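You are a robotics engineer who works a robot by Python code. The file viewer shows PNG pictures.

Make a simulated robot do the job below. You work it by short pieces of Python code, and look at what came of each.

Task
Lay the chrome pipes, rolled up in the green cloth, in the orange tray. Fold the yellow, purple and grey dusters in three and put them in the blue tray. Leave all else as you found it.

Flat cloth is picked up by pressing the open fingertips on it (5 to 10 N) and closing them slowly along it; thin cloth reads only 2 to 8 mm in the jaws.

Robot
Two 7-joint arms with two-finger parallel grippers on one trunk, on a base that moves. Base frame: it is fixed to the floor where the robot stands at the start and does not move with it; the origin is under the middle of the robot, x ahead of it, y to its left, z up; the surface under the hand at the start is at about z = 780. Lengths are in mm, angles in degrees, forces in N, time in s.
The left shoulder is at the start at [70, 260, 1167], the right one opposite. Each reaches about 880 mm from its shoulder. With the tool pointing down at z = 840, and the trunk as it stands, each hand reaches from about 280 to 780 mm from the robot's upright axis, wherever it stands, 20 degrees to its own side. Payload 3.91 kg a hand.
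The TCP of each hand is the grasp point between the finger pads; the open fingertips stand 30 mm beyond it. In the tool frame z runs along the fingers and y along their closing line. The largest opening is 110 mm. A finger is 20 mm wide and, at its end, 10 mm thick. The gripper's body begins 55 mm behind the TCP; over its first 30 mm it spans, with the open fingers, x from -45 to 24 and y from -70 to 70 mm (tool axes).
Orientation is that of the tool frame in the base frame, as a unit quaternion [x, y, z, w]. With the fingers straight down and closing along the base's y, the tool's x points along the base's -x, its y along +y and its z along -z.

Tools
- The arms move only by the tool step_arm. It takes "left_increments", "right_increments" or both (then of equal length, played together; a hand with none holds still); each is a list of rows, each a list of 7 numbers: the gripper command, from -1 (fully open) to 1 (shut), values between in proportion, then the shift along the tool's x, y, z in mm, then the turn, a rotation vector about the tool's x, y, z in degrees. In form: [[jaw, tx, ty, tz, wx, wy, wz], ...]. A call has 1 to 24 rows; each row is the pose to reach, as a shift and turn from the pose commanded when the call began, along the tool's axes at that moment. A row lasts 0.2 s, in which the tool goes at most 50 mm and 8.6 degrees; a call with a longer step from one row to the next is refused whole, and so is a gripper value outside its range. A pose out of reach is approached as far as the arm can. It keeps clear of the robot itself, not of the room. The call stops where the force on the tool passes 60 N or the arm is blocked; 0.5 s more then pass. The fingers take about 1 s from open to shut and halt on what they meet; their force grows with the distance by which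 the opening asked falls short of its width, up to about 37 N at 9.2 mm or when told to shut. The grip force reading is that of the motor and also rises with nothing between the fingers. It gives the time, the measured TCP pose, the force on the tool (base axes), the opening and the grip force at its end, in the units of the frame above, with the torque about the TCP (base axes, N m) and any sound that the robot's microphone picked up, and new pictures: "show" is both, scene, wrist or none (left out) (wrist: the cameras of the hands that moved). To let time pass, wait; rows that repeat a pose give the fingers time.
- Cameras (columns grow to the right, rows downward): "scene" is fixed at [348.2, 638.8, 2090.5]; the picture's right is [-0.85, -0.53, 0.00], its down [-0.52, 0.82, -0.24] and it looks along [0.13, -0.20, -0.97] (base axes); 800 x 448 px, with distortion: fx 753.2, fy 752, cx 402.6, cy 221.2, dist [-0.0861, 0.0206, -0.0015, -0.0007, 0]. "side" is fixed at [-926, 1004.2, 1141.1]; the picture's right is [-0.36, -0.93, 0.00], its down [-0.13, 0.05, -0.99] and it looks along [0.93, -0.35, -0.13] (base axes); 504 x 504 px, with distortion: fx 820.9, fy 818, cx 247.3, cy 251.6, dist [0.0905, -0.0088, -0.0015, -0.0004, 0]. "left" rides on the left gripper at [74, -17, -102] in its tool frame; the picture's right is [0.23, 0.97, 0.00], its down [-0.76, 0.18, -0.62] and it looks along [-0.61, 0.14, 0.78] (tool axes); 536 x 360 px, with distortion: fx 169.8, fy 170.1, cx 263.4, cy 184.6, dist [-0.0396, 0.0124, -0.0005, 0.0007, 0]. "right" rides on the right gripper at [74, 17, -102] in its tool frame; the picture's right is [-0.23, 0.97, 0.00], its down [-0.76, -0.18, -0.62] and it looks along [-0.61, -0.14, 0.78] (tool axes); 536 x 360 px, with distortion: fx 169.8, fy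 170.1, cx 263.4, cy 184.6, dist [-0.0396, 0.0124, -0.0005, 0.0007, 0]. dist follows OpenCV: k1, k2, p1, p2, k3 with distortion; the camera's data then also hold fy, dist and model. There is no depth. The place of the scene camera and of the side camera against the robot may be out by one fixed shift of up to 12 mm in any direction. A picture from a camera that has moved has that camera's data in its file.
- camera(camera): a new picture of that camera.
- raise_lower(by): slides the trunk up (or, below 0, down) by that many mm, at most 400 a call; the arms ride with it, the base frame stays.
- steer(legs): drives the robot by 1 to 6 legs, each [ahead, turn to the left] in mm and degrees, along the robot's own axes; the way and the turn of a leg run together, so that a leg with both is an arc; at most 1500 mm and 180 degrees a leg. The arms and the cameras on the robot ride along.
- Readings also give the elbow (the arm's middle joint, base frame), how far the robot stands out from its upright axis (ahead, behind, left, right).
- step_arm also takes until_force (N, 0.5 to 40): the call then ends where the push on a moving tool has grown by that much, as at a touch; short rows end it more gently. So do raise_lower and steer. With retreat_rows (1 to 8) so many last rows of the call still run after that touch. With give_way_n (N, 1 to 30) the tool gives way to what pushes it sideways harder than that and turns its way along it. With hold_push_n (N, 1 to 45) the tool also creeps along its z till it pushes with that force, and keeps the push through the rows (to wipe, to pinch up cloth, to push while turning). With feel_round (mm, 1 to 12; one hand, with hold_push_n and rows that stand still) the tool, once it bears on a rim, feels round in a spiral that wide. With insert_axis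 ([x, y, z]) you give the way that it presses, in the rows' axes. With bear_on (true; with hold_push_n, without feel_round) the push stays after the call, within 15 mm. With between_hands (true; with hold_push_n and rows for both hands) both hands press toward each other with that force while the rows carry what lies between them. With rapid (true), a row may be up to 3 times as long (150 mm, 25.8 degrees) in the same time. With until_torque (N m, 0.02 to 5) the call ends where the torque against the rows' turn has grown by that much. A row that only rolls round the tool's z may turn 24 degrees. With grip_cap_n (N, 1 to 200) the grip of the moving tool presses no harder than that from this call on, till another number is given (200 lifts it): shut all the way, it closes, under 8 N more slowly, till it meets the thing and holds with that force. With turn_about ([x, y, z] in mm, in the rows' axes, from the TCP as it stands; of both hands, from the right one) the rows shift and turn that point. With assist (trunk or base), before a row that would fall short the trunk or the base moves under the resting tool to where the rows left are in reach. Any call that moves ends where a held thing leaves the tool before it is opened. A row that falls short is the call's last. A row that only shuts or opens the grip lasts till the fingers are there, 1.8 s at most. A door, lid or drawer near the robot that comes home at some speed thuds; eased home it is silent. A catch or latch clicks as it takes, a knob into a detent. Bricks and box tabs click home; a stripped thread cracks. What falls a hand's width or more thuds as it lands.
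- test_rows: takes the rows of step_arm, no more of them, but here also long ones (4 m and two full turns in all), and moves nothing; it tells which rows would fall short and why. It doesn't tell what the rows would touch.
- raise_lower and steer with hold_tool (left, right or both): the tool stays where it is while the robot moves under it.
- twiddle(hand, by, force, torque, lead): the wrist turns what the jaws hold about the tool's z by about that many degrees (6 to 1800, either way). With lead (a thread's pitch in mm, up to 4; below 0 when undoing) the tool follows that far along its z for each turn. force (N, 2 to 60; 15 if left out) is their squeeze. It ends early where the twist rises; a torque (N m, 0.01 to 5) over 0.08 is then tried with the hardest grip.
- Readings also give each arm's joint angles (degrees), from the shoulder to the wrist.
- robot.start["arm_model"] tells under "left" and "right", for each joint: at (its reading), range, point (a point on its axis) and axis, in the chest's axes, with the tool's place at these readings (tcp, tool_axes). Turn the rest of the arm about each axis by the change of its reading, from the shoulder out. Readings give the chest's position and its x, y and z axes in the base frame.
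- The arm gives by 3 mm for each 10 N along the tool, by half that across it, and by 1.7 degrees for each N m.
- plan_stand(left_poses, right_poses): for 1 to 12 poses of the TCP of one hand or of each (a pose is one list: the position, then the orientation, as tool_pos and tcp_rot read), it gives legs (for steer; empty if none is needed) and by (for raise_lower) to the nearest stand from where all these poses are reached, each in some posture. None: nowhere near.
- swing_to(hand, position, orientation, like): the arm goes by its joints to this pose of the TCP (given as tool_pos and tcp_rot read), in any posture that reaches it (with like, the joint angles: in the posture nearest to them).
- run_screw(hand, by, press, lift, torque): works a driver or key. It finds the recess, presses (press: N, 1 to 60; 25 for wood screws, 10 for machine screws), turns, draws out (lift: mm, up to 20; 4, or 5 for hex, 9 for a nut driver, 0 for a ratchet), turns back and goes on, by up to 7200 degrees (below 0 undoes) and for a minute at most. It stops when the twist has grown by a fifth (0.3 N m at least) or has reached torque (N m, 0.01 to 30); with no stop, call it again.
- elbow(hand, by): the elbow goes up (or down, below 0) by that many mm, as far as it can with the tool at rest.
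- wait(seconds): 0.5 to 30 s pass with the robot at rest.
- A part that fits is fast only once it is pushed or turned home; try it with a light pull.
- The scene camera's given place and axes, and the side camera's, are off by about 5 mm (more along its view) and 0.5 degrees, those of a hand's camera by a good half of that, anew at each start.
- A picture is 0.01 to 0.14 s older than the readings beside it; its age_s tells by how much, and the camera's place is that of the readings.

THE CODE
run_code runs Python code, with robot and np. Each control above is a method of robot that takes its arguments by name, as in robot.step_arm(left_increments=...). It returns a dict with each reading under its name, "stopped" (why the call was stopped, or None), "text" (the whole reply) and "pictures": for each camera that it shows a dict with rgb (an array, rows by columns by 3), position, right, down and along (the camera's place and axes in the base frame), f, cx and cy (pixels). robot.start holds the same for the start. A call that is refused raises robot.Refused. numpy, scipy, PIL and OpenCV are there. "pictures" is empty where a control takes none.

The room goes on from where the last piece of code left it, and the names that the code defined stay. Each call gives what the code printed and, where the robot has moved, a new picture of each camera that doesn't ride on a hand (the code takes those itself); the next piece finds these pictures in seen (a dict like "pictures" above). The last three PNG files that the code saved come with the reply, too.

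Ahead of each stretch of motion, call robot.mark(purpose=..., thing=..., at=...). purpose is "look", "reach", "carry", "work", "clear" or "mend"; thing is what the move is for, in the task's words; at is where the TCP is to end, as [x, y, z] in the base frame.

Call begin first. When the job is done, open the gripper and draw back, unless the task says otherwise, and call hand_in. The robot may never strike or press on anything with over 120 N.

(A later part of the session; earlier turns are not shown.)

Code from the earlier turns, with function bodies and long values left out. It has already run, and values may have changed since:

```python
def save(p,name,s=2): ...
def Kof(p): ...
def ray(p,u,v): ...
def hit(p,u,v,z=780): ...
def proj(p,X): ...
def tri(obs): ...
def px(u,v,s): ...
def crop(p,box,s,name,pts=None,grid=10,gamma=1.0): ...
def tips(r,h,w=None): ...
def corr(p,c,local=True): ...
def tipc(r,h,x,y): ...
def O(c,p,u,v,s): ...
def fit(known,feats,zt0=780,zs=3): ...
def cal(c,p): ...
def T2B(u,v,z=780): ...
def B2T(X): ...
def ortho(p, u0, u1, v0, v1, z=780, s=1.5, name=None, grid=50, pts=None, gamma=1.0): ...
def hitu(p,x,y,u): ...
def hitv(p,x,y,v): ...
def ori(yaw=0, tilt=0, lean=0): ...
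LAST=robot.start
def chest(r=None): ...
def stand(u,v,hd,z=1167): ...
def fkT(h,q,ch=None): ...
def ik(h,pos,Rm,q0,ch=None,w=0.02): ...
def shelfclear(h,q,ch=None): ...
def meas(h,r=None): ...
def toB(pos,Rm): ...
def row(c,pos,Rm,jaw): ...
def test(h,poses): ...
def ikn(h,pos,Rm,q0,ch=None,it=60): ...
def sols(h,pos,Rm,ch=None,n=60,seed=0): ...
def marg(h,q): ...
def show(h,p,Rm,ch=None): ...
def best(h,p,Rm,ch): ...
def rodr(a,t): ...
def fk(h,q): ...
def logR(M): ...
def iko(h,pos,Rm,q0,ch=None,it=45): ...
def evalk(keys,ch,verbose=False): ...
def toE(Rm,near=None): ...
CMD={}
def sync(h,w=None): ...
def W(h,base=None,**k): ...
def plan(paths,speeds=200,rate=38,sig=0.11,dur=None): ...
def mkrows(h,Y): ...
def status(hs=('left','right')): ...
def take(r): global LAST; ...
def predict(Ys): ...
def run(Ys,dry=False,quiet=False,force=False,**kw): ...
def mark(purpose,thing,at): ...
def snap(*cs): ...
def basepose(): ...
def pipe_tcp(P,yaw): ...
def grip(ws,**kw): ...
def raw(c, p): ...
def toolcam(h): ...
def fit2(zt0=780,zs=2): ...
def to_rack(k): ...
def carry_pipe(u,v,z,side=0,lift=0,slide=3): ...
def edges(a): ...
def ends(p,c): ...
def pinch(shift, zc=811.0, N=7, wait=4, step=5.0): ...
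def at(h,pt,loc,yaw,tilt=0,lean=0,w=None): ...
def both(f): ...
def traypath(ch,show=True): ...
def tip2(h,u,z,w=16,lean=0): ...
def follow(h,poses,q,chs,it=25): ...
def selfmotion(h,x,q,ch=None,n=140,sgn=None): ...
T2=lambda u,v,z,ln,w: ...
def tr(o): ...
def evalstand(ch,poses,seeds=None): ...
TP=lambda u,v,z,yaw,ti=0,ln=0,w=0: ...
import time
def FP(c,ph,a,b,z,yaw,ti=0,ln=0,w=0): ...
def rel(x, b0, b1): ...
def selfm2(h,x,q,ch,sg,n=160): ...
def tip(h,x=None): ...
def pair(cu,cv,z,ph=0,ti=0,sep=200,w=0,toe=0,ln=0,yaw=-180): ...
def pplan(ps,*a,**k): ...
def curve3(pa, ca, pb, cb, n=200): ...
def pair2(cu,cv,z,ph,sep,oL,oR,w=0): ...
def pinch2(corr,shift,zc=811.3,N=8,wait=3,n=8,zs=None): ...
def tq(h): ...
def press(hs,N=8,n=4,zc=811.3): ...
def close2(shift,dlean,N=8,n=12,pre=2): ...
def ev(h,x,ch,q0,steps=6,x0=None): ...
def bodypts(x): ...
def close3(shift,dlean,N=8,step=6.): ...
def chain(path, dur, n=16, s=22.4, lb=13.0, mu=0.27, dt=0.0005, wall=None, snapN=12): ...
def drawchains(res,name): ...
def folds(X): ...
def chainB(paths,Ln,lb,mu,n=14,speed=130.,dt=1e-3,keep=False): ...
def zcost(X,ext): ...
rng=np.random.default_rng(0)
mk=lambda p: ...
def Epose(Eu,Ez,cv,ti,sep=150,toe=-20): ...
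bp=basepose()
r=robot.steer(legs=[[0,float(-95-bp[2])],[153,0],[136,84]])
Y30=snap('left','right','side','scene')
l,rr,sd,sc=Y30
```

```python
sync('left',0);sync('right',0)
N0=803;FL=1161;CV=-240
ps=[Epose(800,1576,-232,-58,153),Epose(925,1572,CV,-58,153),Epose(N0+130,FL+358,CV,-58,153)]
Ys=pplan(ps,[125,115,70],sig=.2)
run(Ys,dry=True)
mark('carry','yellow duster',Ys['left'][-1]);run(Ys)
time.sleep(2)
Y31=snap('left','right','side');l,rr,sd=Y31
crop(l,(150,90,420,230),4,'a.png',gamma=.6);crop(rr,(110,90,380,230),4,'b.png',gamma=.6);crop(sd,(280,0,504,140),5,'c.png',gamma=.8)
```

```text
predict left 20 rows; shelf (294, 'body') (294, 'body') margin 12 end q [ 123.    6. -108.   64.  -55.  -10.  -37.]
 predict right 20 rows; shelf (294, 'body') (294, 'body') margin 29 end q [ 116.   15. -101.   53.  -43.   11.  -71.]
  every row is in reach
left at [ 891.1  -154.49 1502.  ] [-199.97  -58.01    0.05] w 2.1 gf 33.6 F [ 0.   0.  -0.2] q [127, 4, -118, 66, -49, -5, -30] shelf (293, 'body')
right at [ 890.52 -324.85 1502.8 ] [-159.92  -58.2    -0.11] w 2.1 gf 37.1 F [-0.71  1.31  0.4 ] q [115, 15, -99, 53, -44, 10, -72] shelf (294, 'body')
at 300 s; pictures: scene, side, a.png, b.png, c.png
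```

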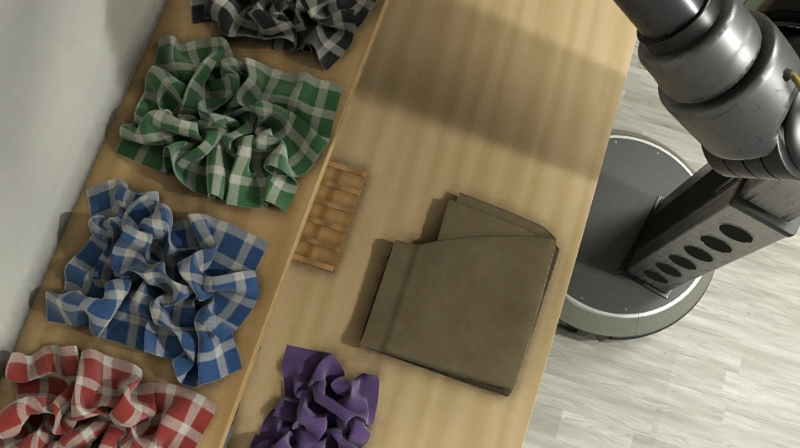

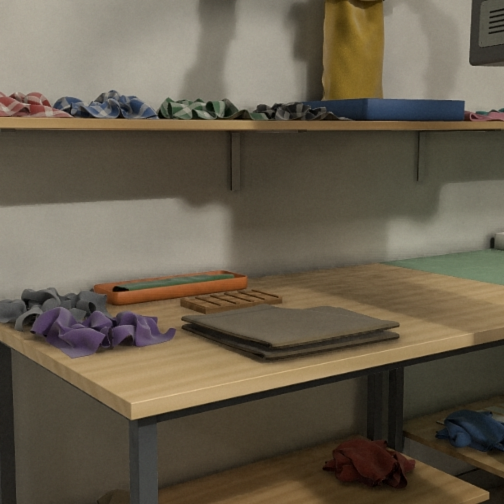

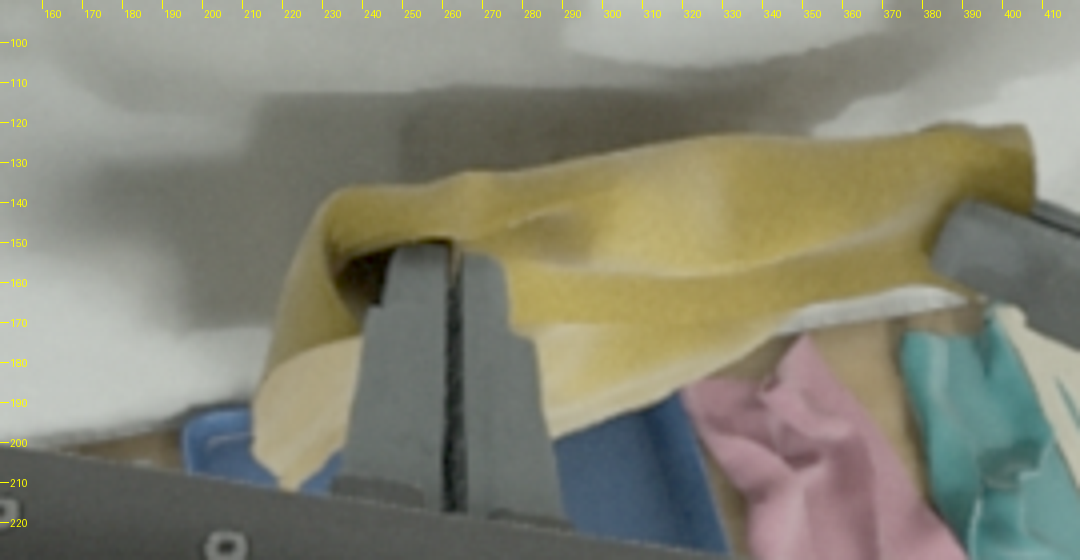

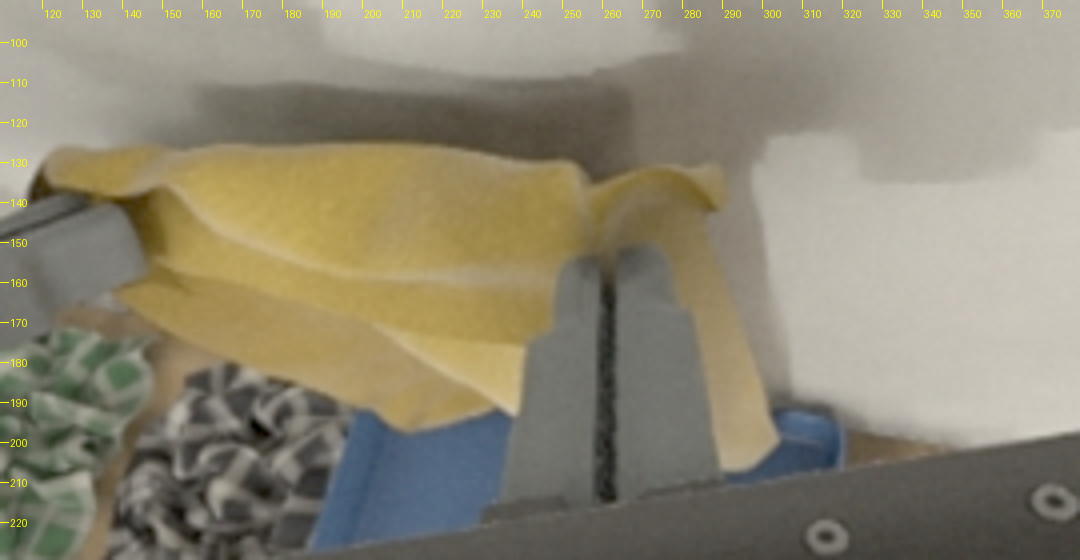

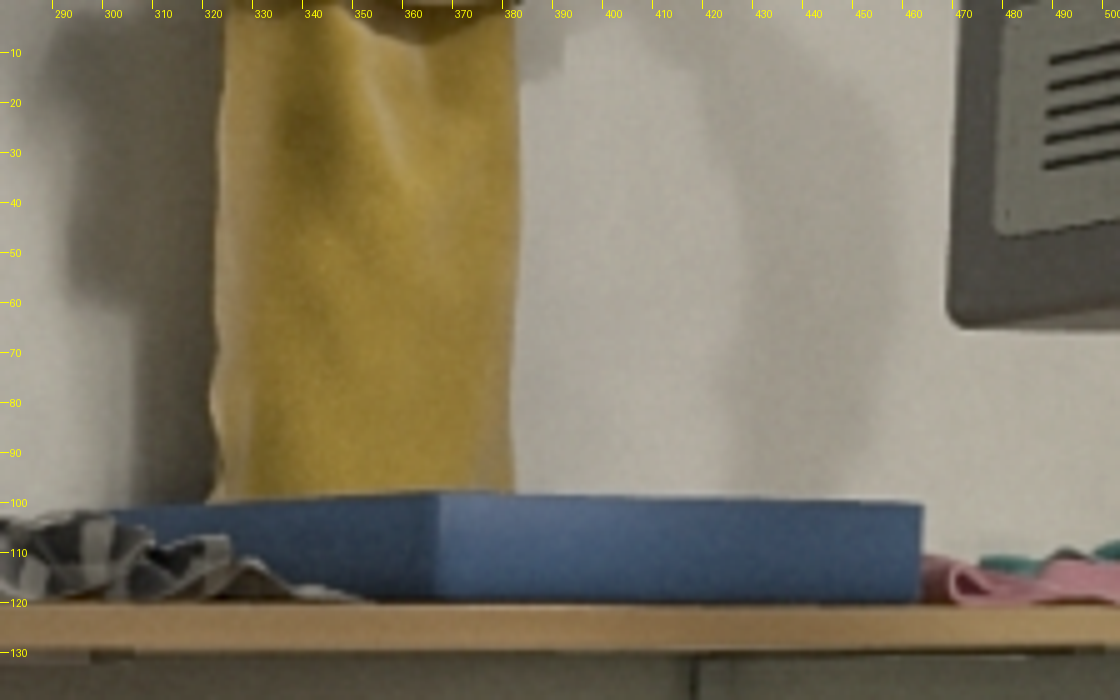

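```python
ps=[Epose(N0+90,FL+319,CV,-50,153),Epose(N0+2,FL+240,CV,-26,153)]
Ys=pplan(ps,110,sig=.12)
run(Ys,dry=True)
mark('work','yellow duster',Ys['left'][-1]);run(Ys)
time.sleep(1)
Y32=snap('left','right','side');l,rr,sd=Y32
crop(l,(150,50,420,230),4,'a.png',gamma=.6);crop(rr,(110,50,380,230),4,'b.png',gamma=.6);crop(sd,(280,0,504,140),5,'c.png',gamma=.8)
```

```text
predict left 9 rows; shelf (236, 'body') (236, 'body') margin 23 end q [ 131.   -0. -120.   76.  -60.   22.  -18.]
 predict right 9 rows; shelf (236, 'body') (236, 'body') margin 27 end q [ 127.   15. -118.   74.  -57.   26.  -55.]
  every row is in reach
left at [ 760.98 -159.04 1410.7 ] [-199.86  -26.05    0.27] w 2.1 gf 34.2 F [-0.12 -1.72 -0.2 ] q [127, 1, -113, 74, -67, 18, -22] shelf (234, 'body')
right at [ 760.97 -319.65 1411.9 ] [-159.99  -26.14   -0.13] w 2.1 gf 37.2 F [-0.42  2.47  0.3 ] q [120, 17, -103, 70, -71, 18, -63] shelf (237, 'body')
at 304 s; pictures: scene, side, a.png, b.png, c.png
```

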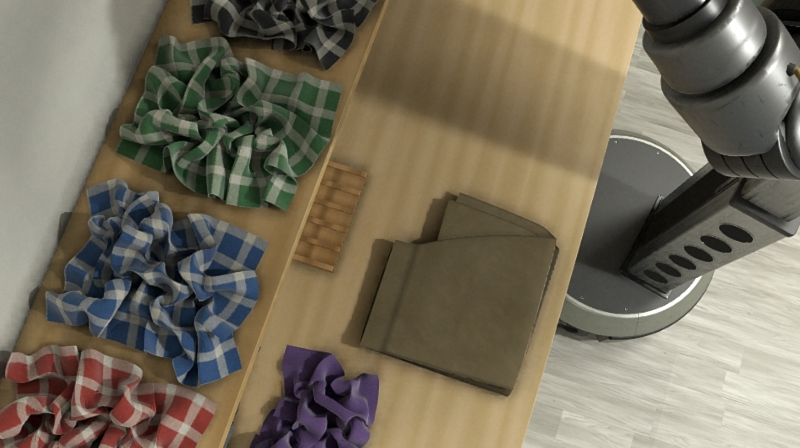

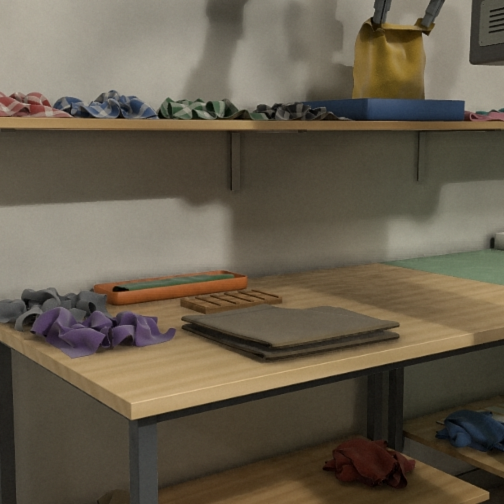

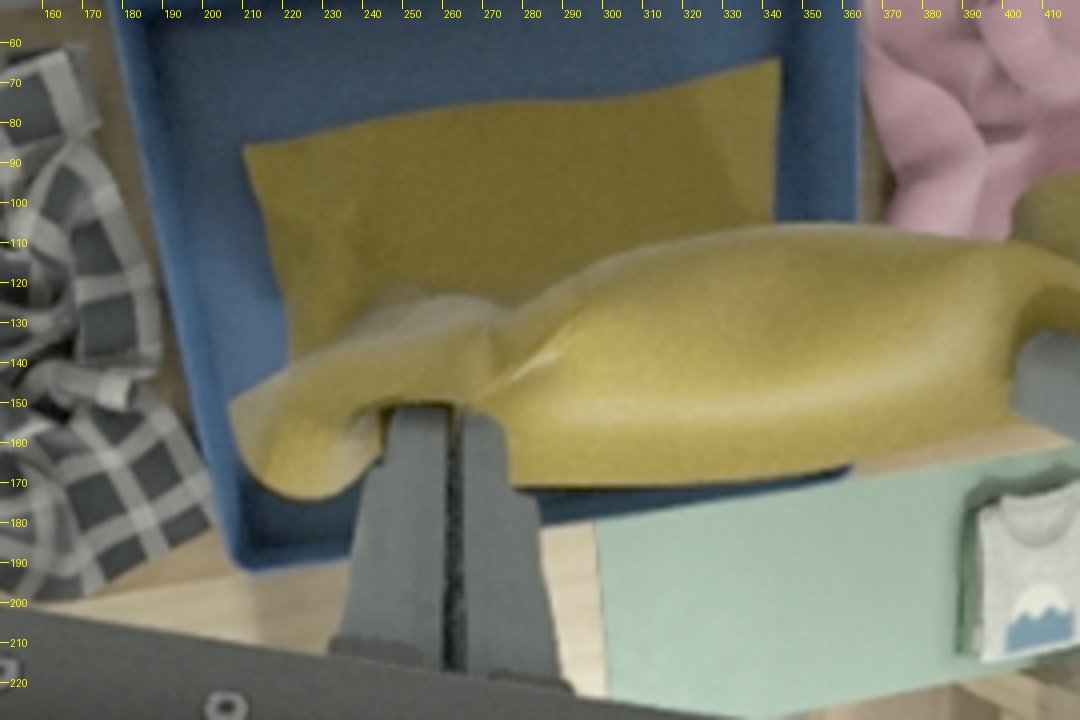

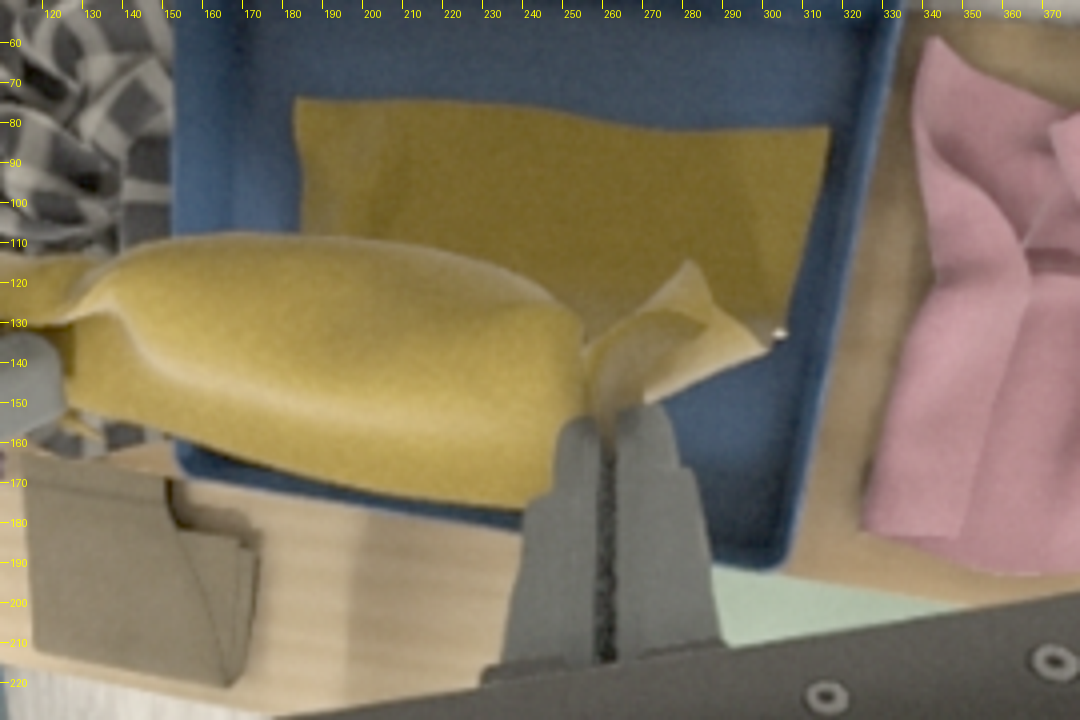

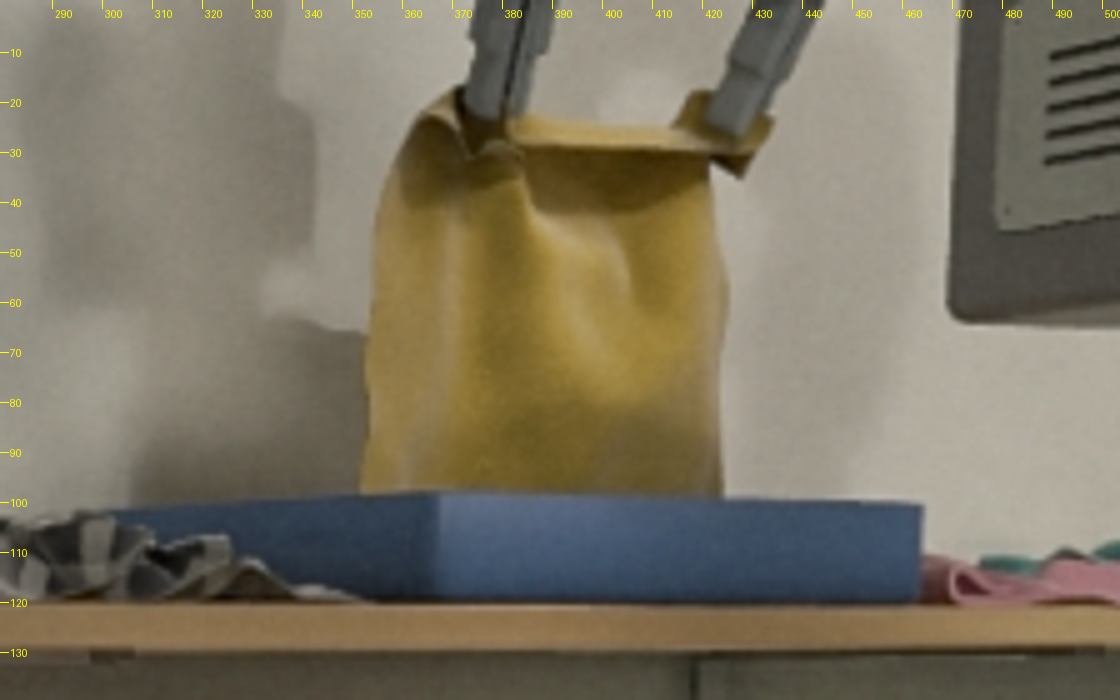

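```python
print('FL',tr([(l,210,86),(rr,183,74)]),'FR',tr([(l,344.5,64),(rr,317,81)]))
print('mid',B2T(hit(l,280,74.5,1162)).round(),B2T(hit(rr,250,78,1162)).round())
print('side L',[hitv(sd,352,95,v).round() for v in (-100,-115)],'R',[hitv(sd,424,95,v).round() for v in (-345,-360)])
ortho(l,690,990,-410,-50,1162,2.5,'a.png',grid=20,gamma=.6);ortho(rr,690,990,-410,-50,1162,2.5,'b.png',grid=20,gamma=.6)
```

```text
FL (array([ 904., -105., 1178.]), [1.0, 1.0]) FR (array([ 917., -373., 1179.]), [0.2, 0.2])
mid [ 916. -245. 1162.] [ 914. -241. 1162.]
side L [array([ 786., -100., 1218.]), array([ 802., -115., 1219.])] R [array([ 795., -345., 1223.]), array([ 810., -360., 1224.])]
at 304 s; pictures: a.png, b.png
```

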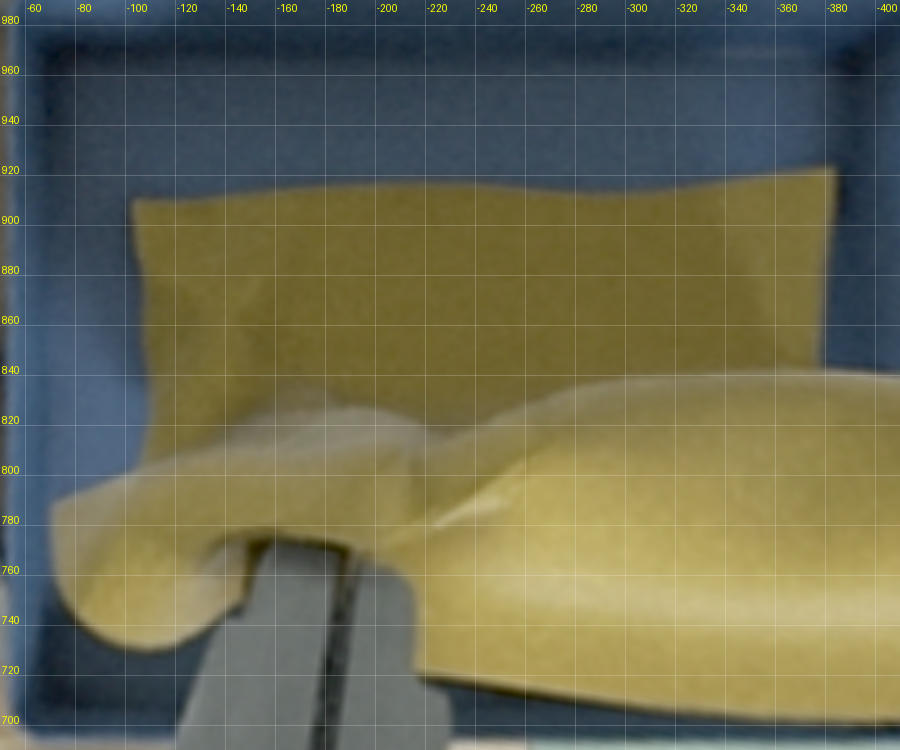

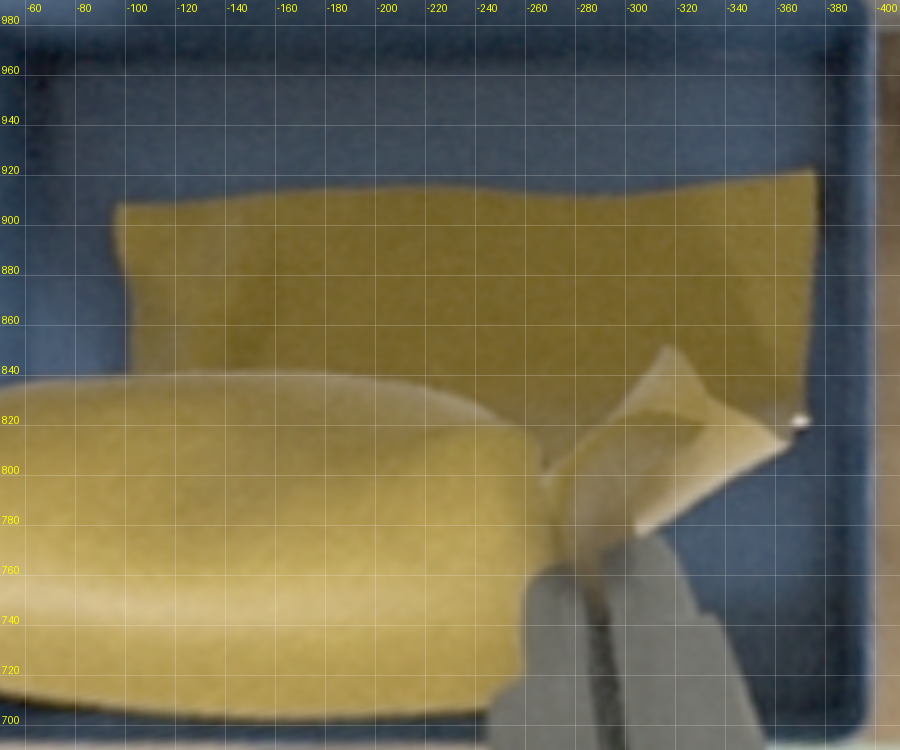

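```python
def tune(pre,mean,sd_,V_,umax=175,gens=8,end=(55,20)):
    mk=lambda p:np.vstack([pre,np.reshape(p,(-1,2)),[end]]);mean=np.array(mean,float);sd_=np.array(sd_,float)
    for gen in range(gens):
        P=mean+sd_*rng.standard_normal((40,len(mean)));P[0]=mean;P[:,0::2]=np.minimum(P[:,0::2],umax)
        paths=np.repeat(np.array([mk(p) for p in P]),len(V_),0);vv=np.tile(V_,(len(P),1))
        o,ext=chainB(paths,vv[:,0],vv[:,1],vv[:,2],speed=110.);ext[:,1]=0;ext[:,0]=0
        c=zcost(o[-1],ext).reshape(len(P),-1).mean(1);el=P[np.argsort(c)[:8]];mean=el.mean(0);sd_=.5*sd_+.5*el.std(0)+.5
    Z=mk(mean);o,ext=chainB(np.repeat(Z[None],len(V_),0),V_[:,0],V_[:,1],V_[:,2],keep=True,speed=110.);print(c[0],Z.round().tolist())
    for i in range(len(V_)): print(V_[i],folds(o[-1][i]))
    return Z,o
V_=np.array([(a,b,.3) for a in (316,323,330) for b in (10,14,18)])
Z,o=tune([[130,352],[100,319],[19,240]],[45,205,100,150,160,85,115,50],[18,18,20,18,12,15,15,12],V_)
drawchains([([X[i] for X in o],str(V_[i])) for i in (3,4,5)],'a.png')
```

```text
12.531416307877185 [[130.0, 352.0], [100.0, 319.0], [19.0, 240.0], [-0.0, 206.0], [68.0, 132.0], [161.0, 77.0], [151.0, 38.0], [55.0, 20.0]]
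[316.   10.    0.3] (array([142.,   7., 119.,  55.]), (np.int64(6), np.int64(11)), 20)
[316.   14.    0.3] (array([142.,   7., 119.,  55.]), (np.int64(6), np.int64(11)), 20)
[316.   18.    0.3] (array([145.,  10., 116.,  55.]), (np.int64(6), np.int64(11)), 20)
[323.   10.    0.3] (array([142.,   4., 119.,  55.]), (np.int64(6), np.int64(11)), 20)
[323.   14.    0.3] (array([143.,   4., 119.,  55.]), (np.int64(6), np.int64(11)), 20)
[323.   18.    0.3] (array([143.,   5., 118.,  55.]), (np.int64(6), np.int64(11)), 20)
[330.   10.    0.3] (array([142.,   1., 119.,  55.]), (np.int64(6), np.int64(11)), 20)
[330.   14.    0.3] (array([142.,   0., 118.,  55.]), (np.int64(6), np.int64(11)), 20)
[330.   18.    0.3] (array([130.,  -1., 116.,  55.]), (np.int64(6), np.int64(11)), 20)
at 304 s; pictures: a.png
```

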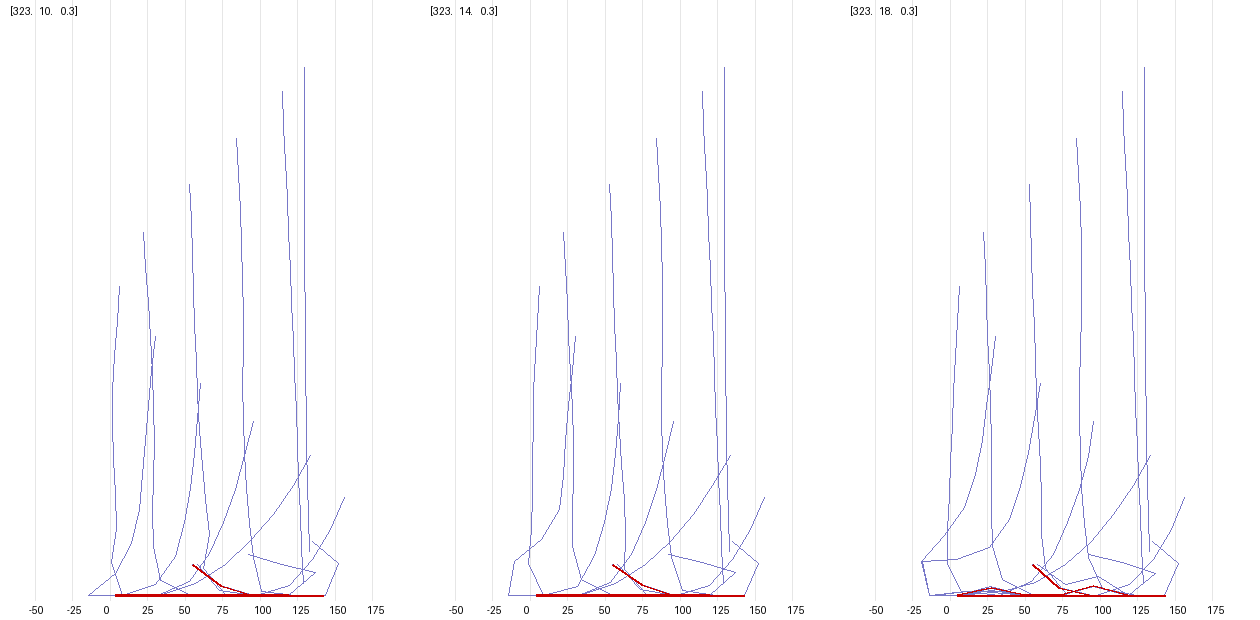

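```python
N0=786
ps=[Epose(N0+14,FL+205,CV,-28,153),Epose(N0+75,FL+138,CV,-33,153),Epose(N0+154,FL+76,CV,-38,153),Epose(N0+130,FL+45,CV,-30,153,toe=-14),Epose(N0+56,FL+26,CV,-15,153,toe=0)]
Ys=pplan(ps,100,sig=.1)
run(Ys,dry=True)
mark('work','yellow duster',Ys['left'][-1]);run(Ys)
Y33=snap('left','right','side');l,rr,sd=Y33
save(l,'a.png');save(rr,'b.png');crop(sd,(280,0,504,140),5,'c.png',gamma=.8)
```

```text
predict left 19 rows; shelf (36, 'body') (36, 'body') margin 14 end q [ 105.   -9. -123.   52.  -66.   18.  -13.]
 predict right 19 rows; shelf (36, 'body') (36, 'body') margin 23 end q [ 104.    3. -120.   55.  -61.   18.  -45.]
  every row is in reach
left at [ 797.93 -162.94 1207.5 ] [-180.1   -14.84   -0.17] w 2.1 gf 33.8 F [ 1.12 -0.07  2.9 ] q [103, -9, -119, 50, -70, 16, -16] shelf (39, 'body')
right at [ 797.61 -315.64 1206.7 ] [-180.    -14.94   -0.03] w 2.1 gf 36.7 F [-0.17  0.15  0.4 ] q [100, 4, -108, 50, -70, 10, -54] shelf (38, 'body')
at 309 s; pictures: scene, side, a.png, b.png, c.png
```

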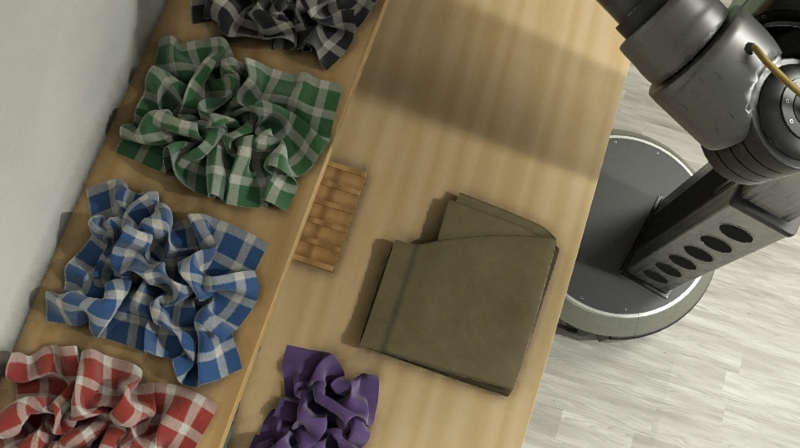

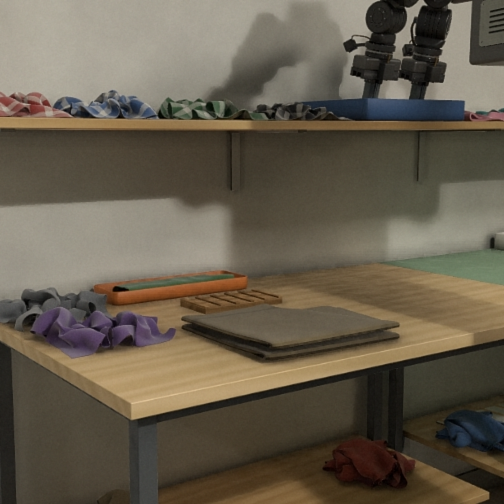

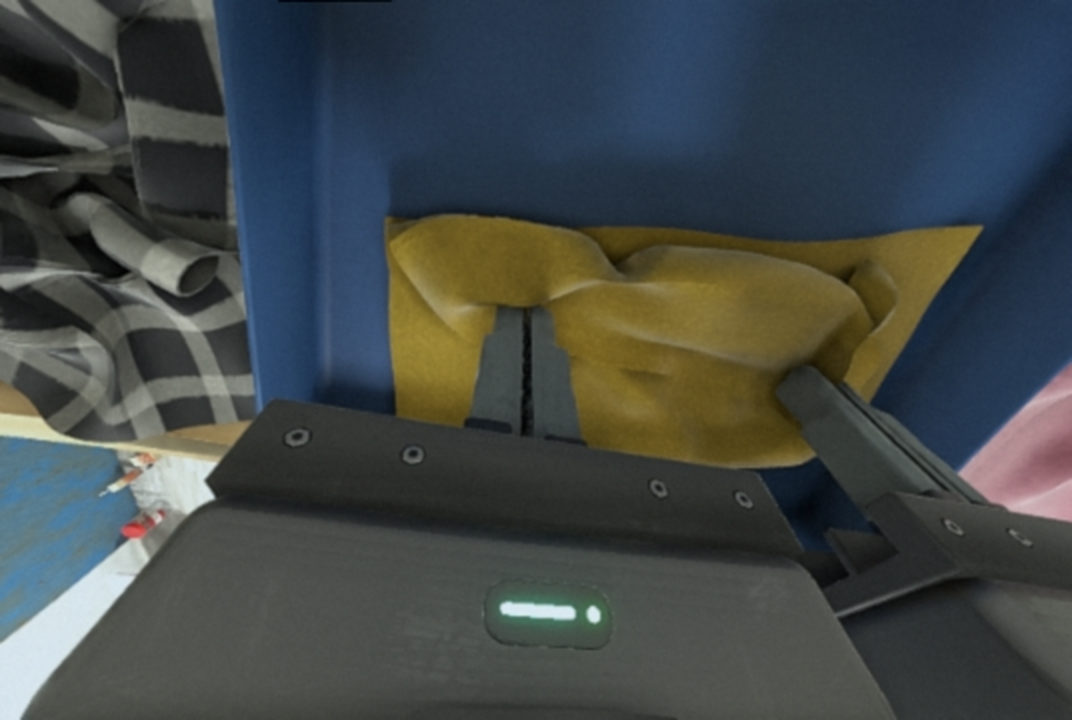

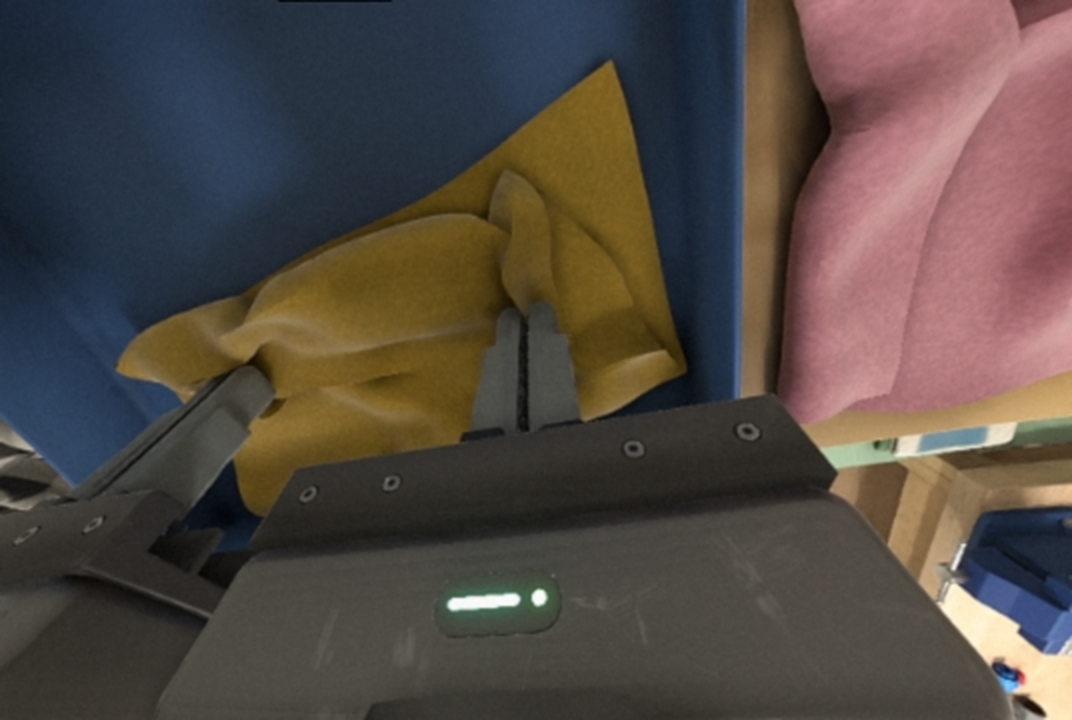

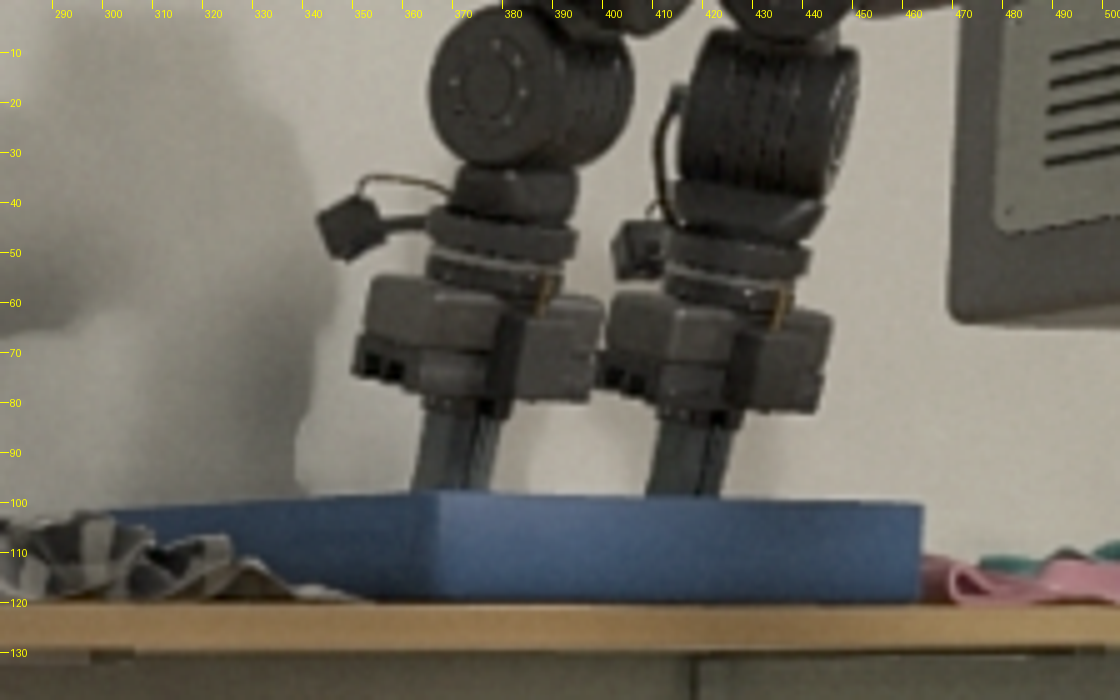

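```python
ortho(l,690,990,-410,-50,1166,3,'a.png',grid=20,gamma=.6);ortho(rr,690,990,-410,-50,1166,3,'b.png',grid=20,gamma=.6)
print('FR',tr([(l,*px(983,226,2)),(rr,*px(611,61,2))]),'peak',tr([(l,*px(872,262,2)),(rr,*px(508,171,2))]),'dent',tr([(l,*px(620,270,2)),(rr,*px(250,296,2))]),'leftpt',tr([(l,*px(391,243,2)),(rr,*px(118,367,2))]))
print(tip('left'),tip('right'))
```

```text
FR (array([ 893., -363., 1172.]), [0.0, 0.0]) peak (array([ 867., -319., 1174.]), [0.1, 0.1]) dent (array([ 842., -197., 1189.]), [4.2, 4.2]) leftpt (array([ 829., -108., 1189.]), [0.6, 0.6])
[ 805.29 -163.5  1177.16] [ 805.29 -316.5  1177.16]
at 309 s; pictures: a.png, b.png
```

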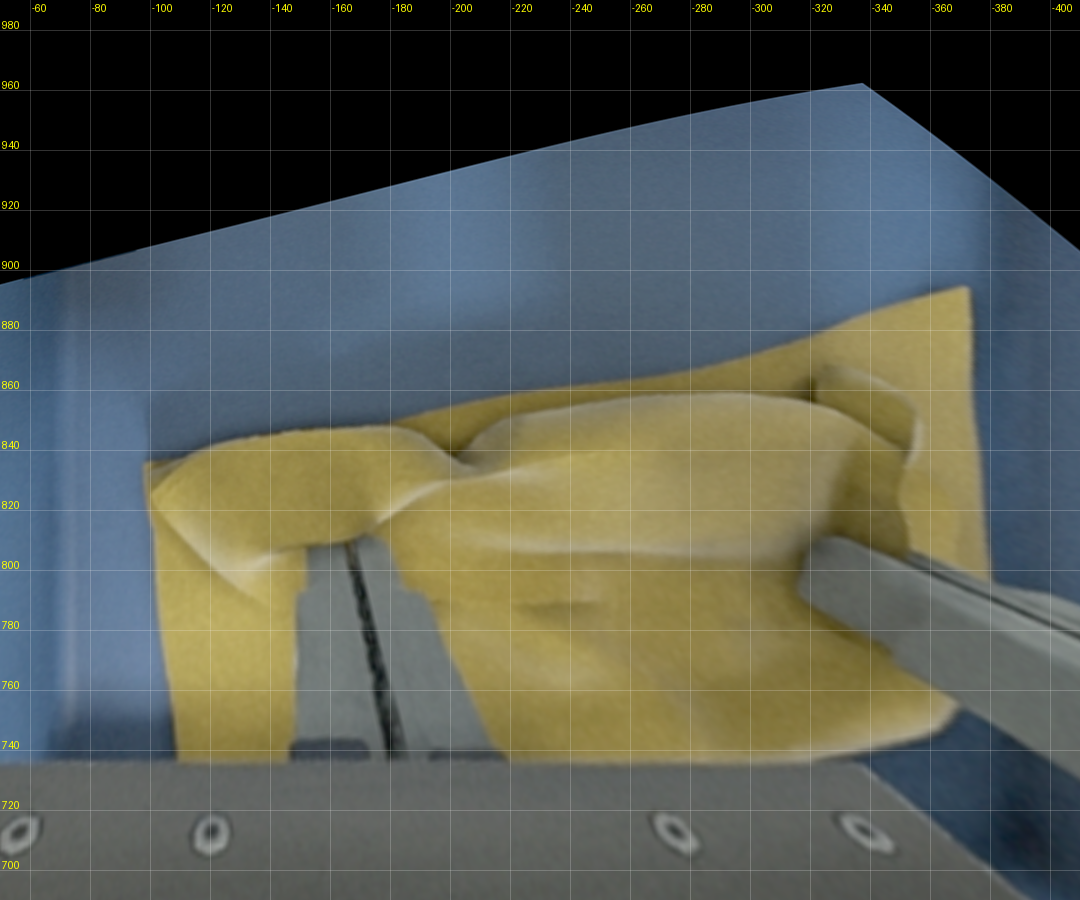

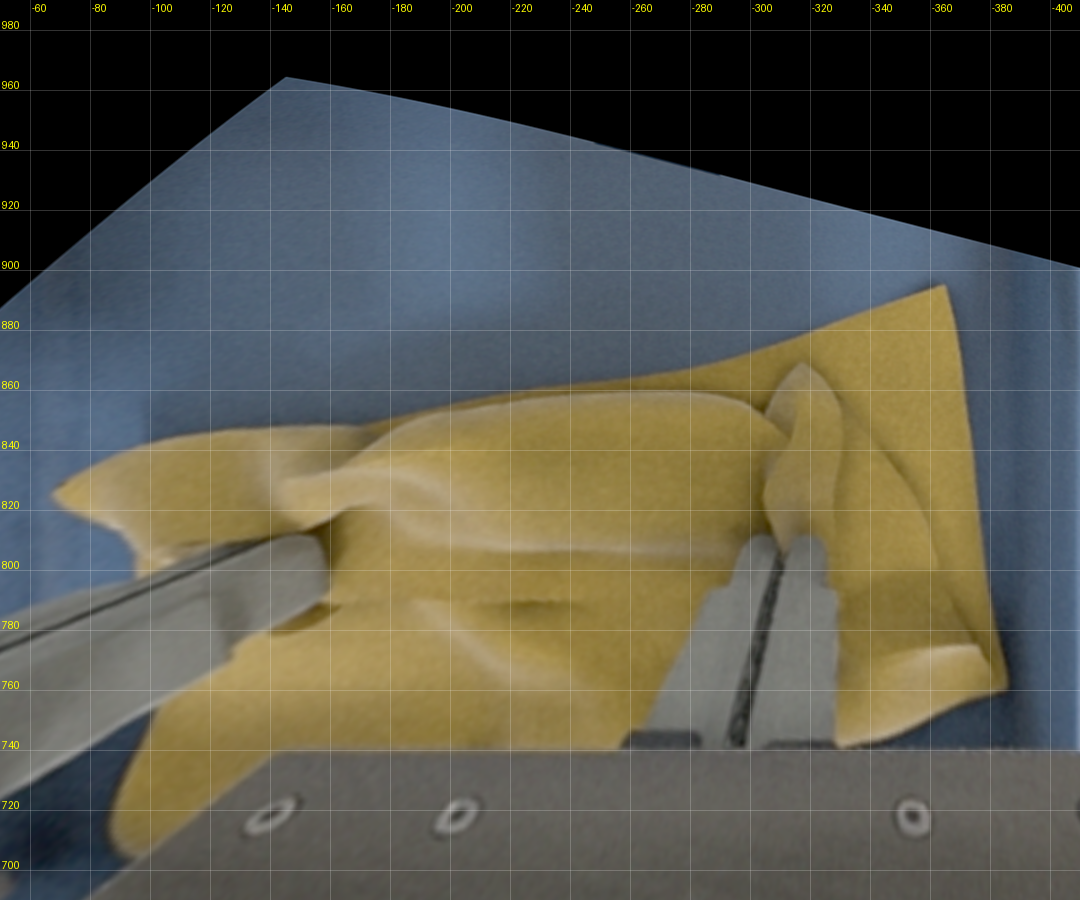

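```python
FL=1170;N0=805;CV=-232
ps=[Epose(850,FL+70,-238,-22,152,toe=-8),Epose(880,FL+230,CV,-42,152),Epose(925,FL+335,CV,-56,152),Epose(N0+143,FL+352,CV,-58,152)]
Ys=pplan(ps,[110,160,130,70],sig=.15)
mark('mend','yellow duster',Ys['left'][-1]);run(Ys)
time.sleep(2)
Y34=snap('left','right','side');l,rr,sd=Y34
crop(l,(150,90,420,230),4,'a.png',gamma=.6);crop(rr,(110,90,380,230),4,'b.png',gamma=.6);crop(sd,(280,0,504,140),5,'c.png',gamma=.8)
```

```text
left at [ 905.34 -147.31 1505.2 ] [-199.83  -58.12    0.26] w 2.1 gf 33.8 F [ 0.17 -0.15 -0.3 ] q [125, 5, -117, 62, -49, -4, -34] shelf (295, 'body')
right at [ 906.12 -316.35 1505.4 ] [-160.09  -58.04   -0.11] w 2.1 gf 37.0 F [-0.41  1.24  0.3 ] q [114, 11, -99, 45, -44, 12, -74] shelf (296, 'body')
at 313 s; pictures: scene, side, a.png, b.png, c.png
```

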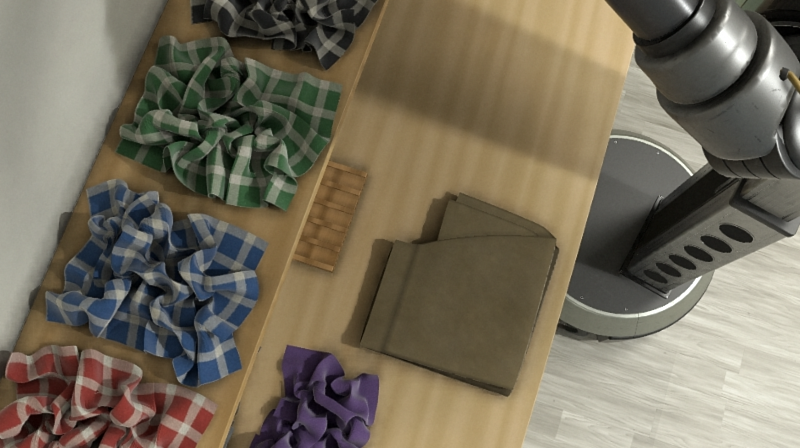

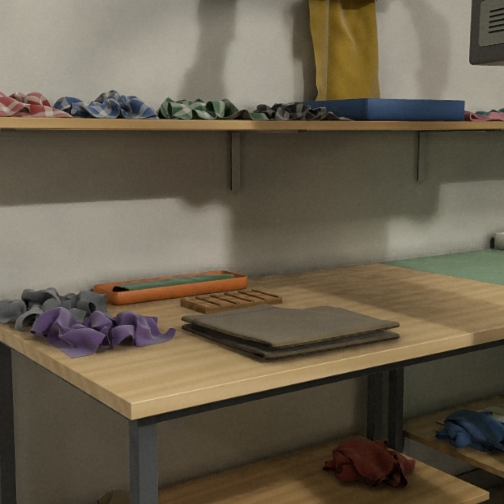

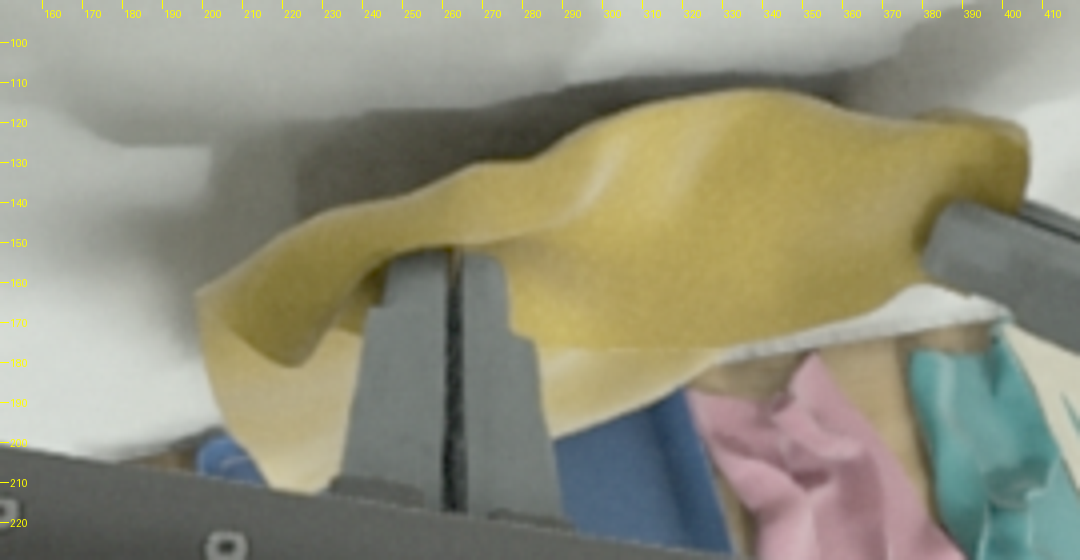

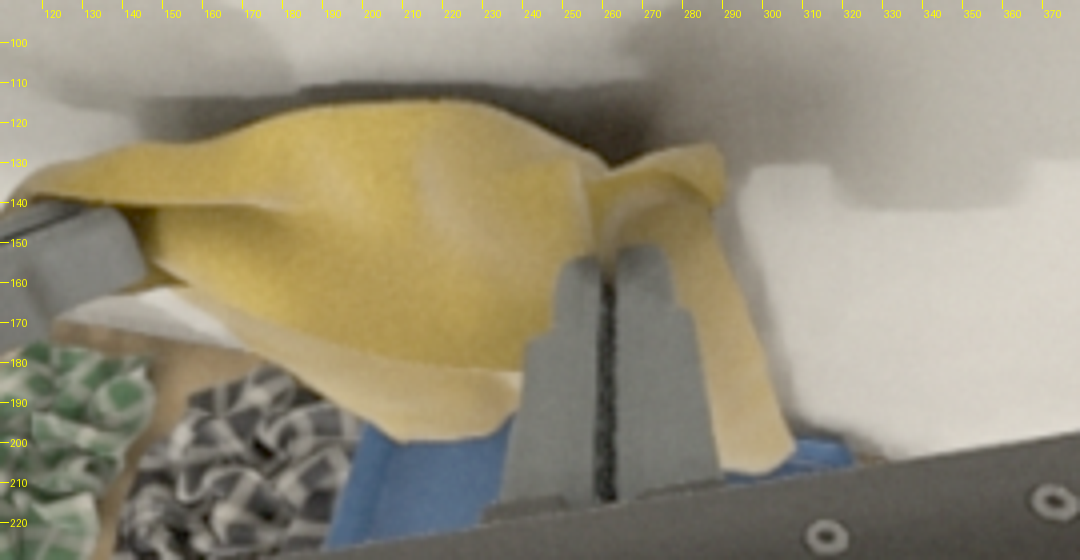

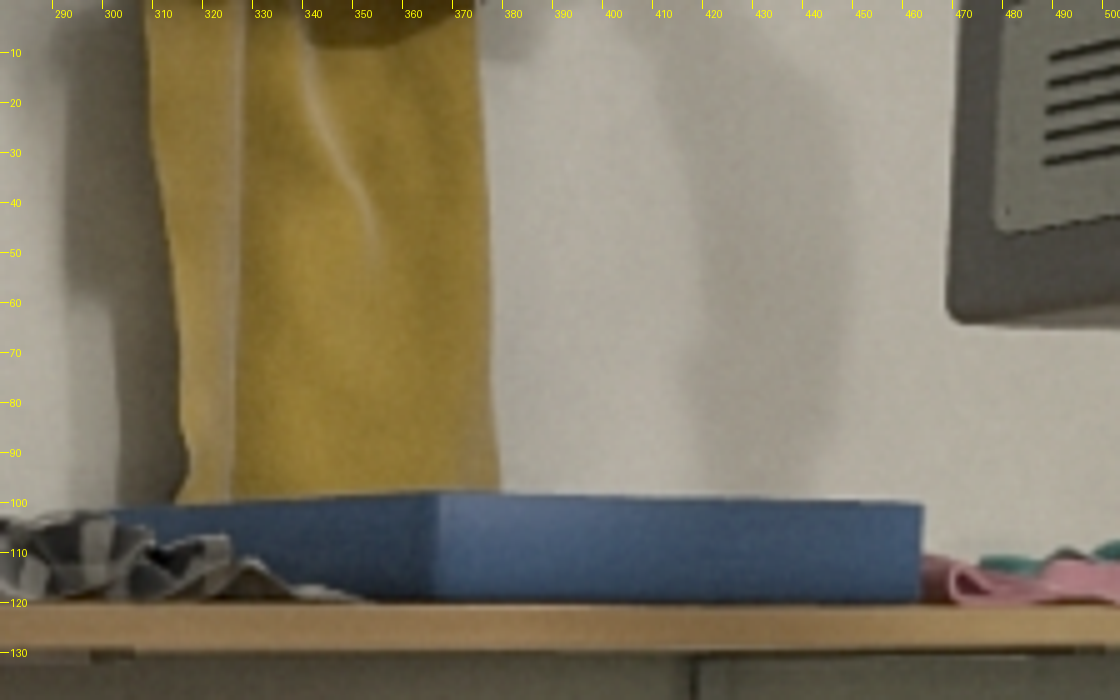

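```python
ps=[Epose(N0+108,FL+310,CV,-50,152),Epose(N0+22,FL+231,CV,-26,152)]
Ys=pplan(ps,110,sig=.12)
mark('work','yellow duster',Ys['left'][-1]);run(Ys)
Y35=snap('left','right','side');l,rr,sd=Y35
ortho(l,690,990,-410,-50,1171,2.5,'a.png',grid=20,gamma=.6);ortho(rr,690,990,-410,-50,1171,2.5,'b.png',grid=20,gamma=.6);crop(sd,(280,0,504,140),5,'c.png',gamma=.8)
```

```text
left at [ 782.75 -151.04 1411.3 ] [-199.95  -25.94    0.14] w 2.1 gf 34.4 F [ 0.22 -1.6  -0.1 ] q [125, 1, -112, 68, -70, 18, -28] shelf (235, 'body')
right at [ 783.46 -311.21 1411.6 ] [-160.07  -26.18   -0.26] w 2.1 gf 37.4 F [-0.34  1.94  0.8 ] q [118, 12, -103, 61, -72, 19, -68] shelf (236, 'body')
at 316 s; pictures: scene, side, a.png, b.png, c.png
```

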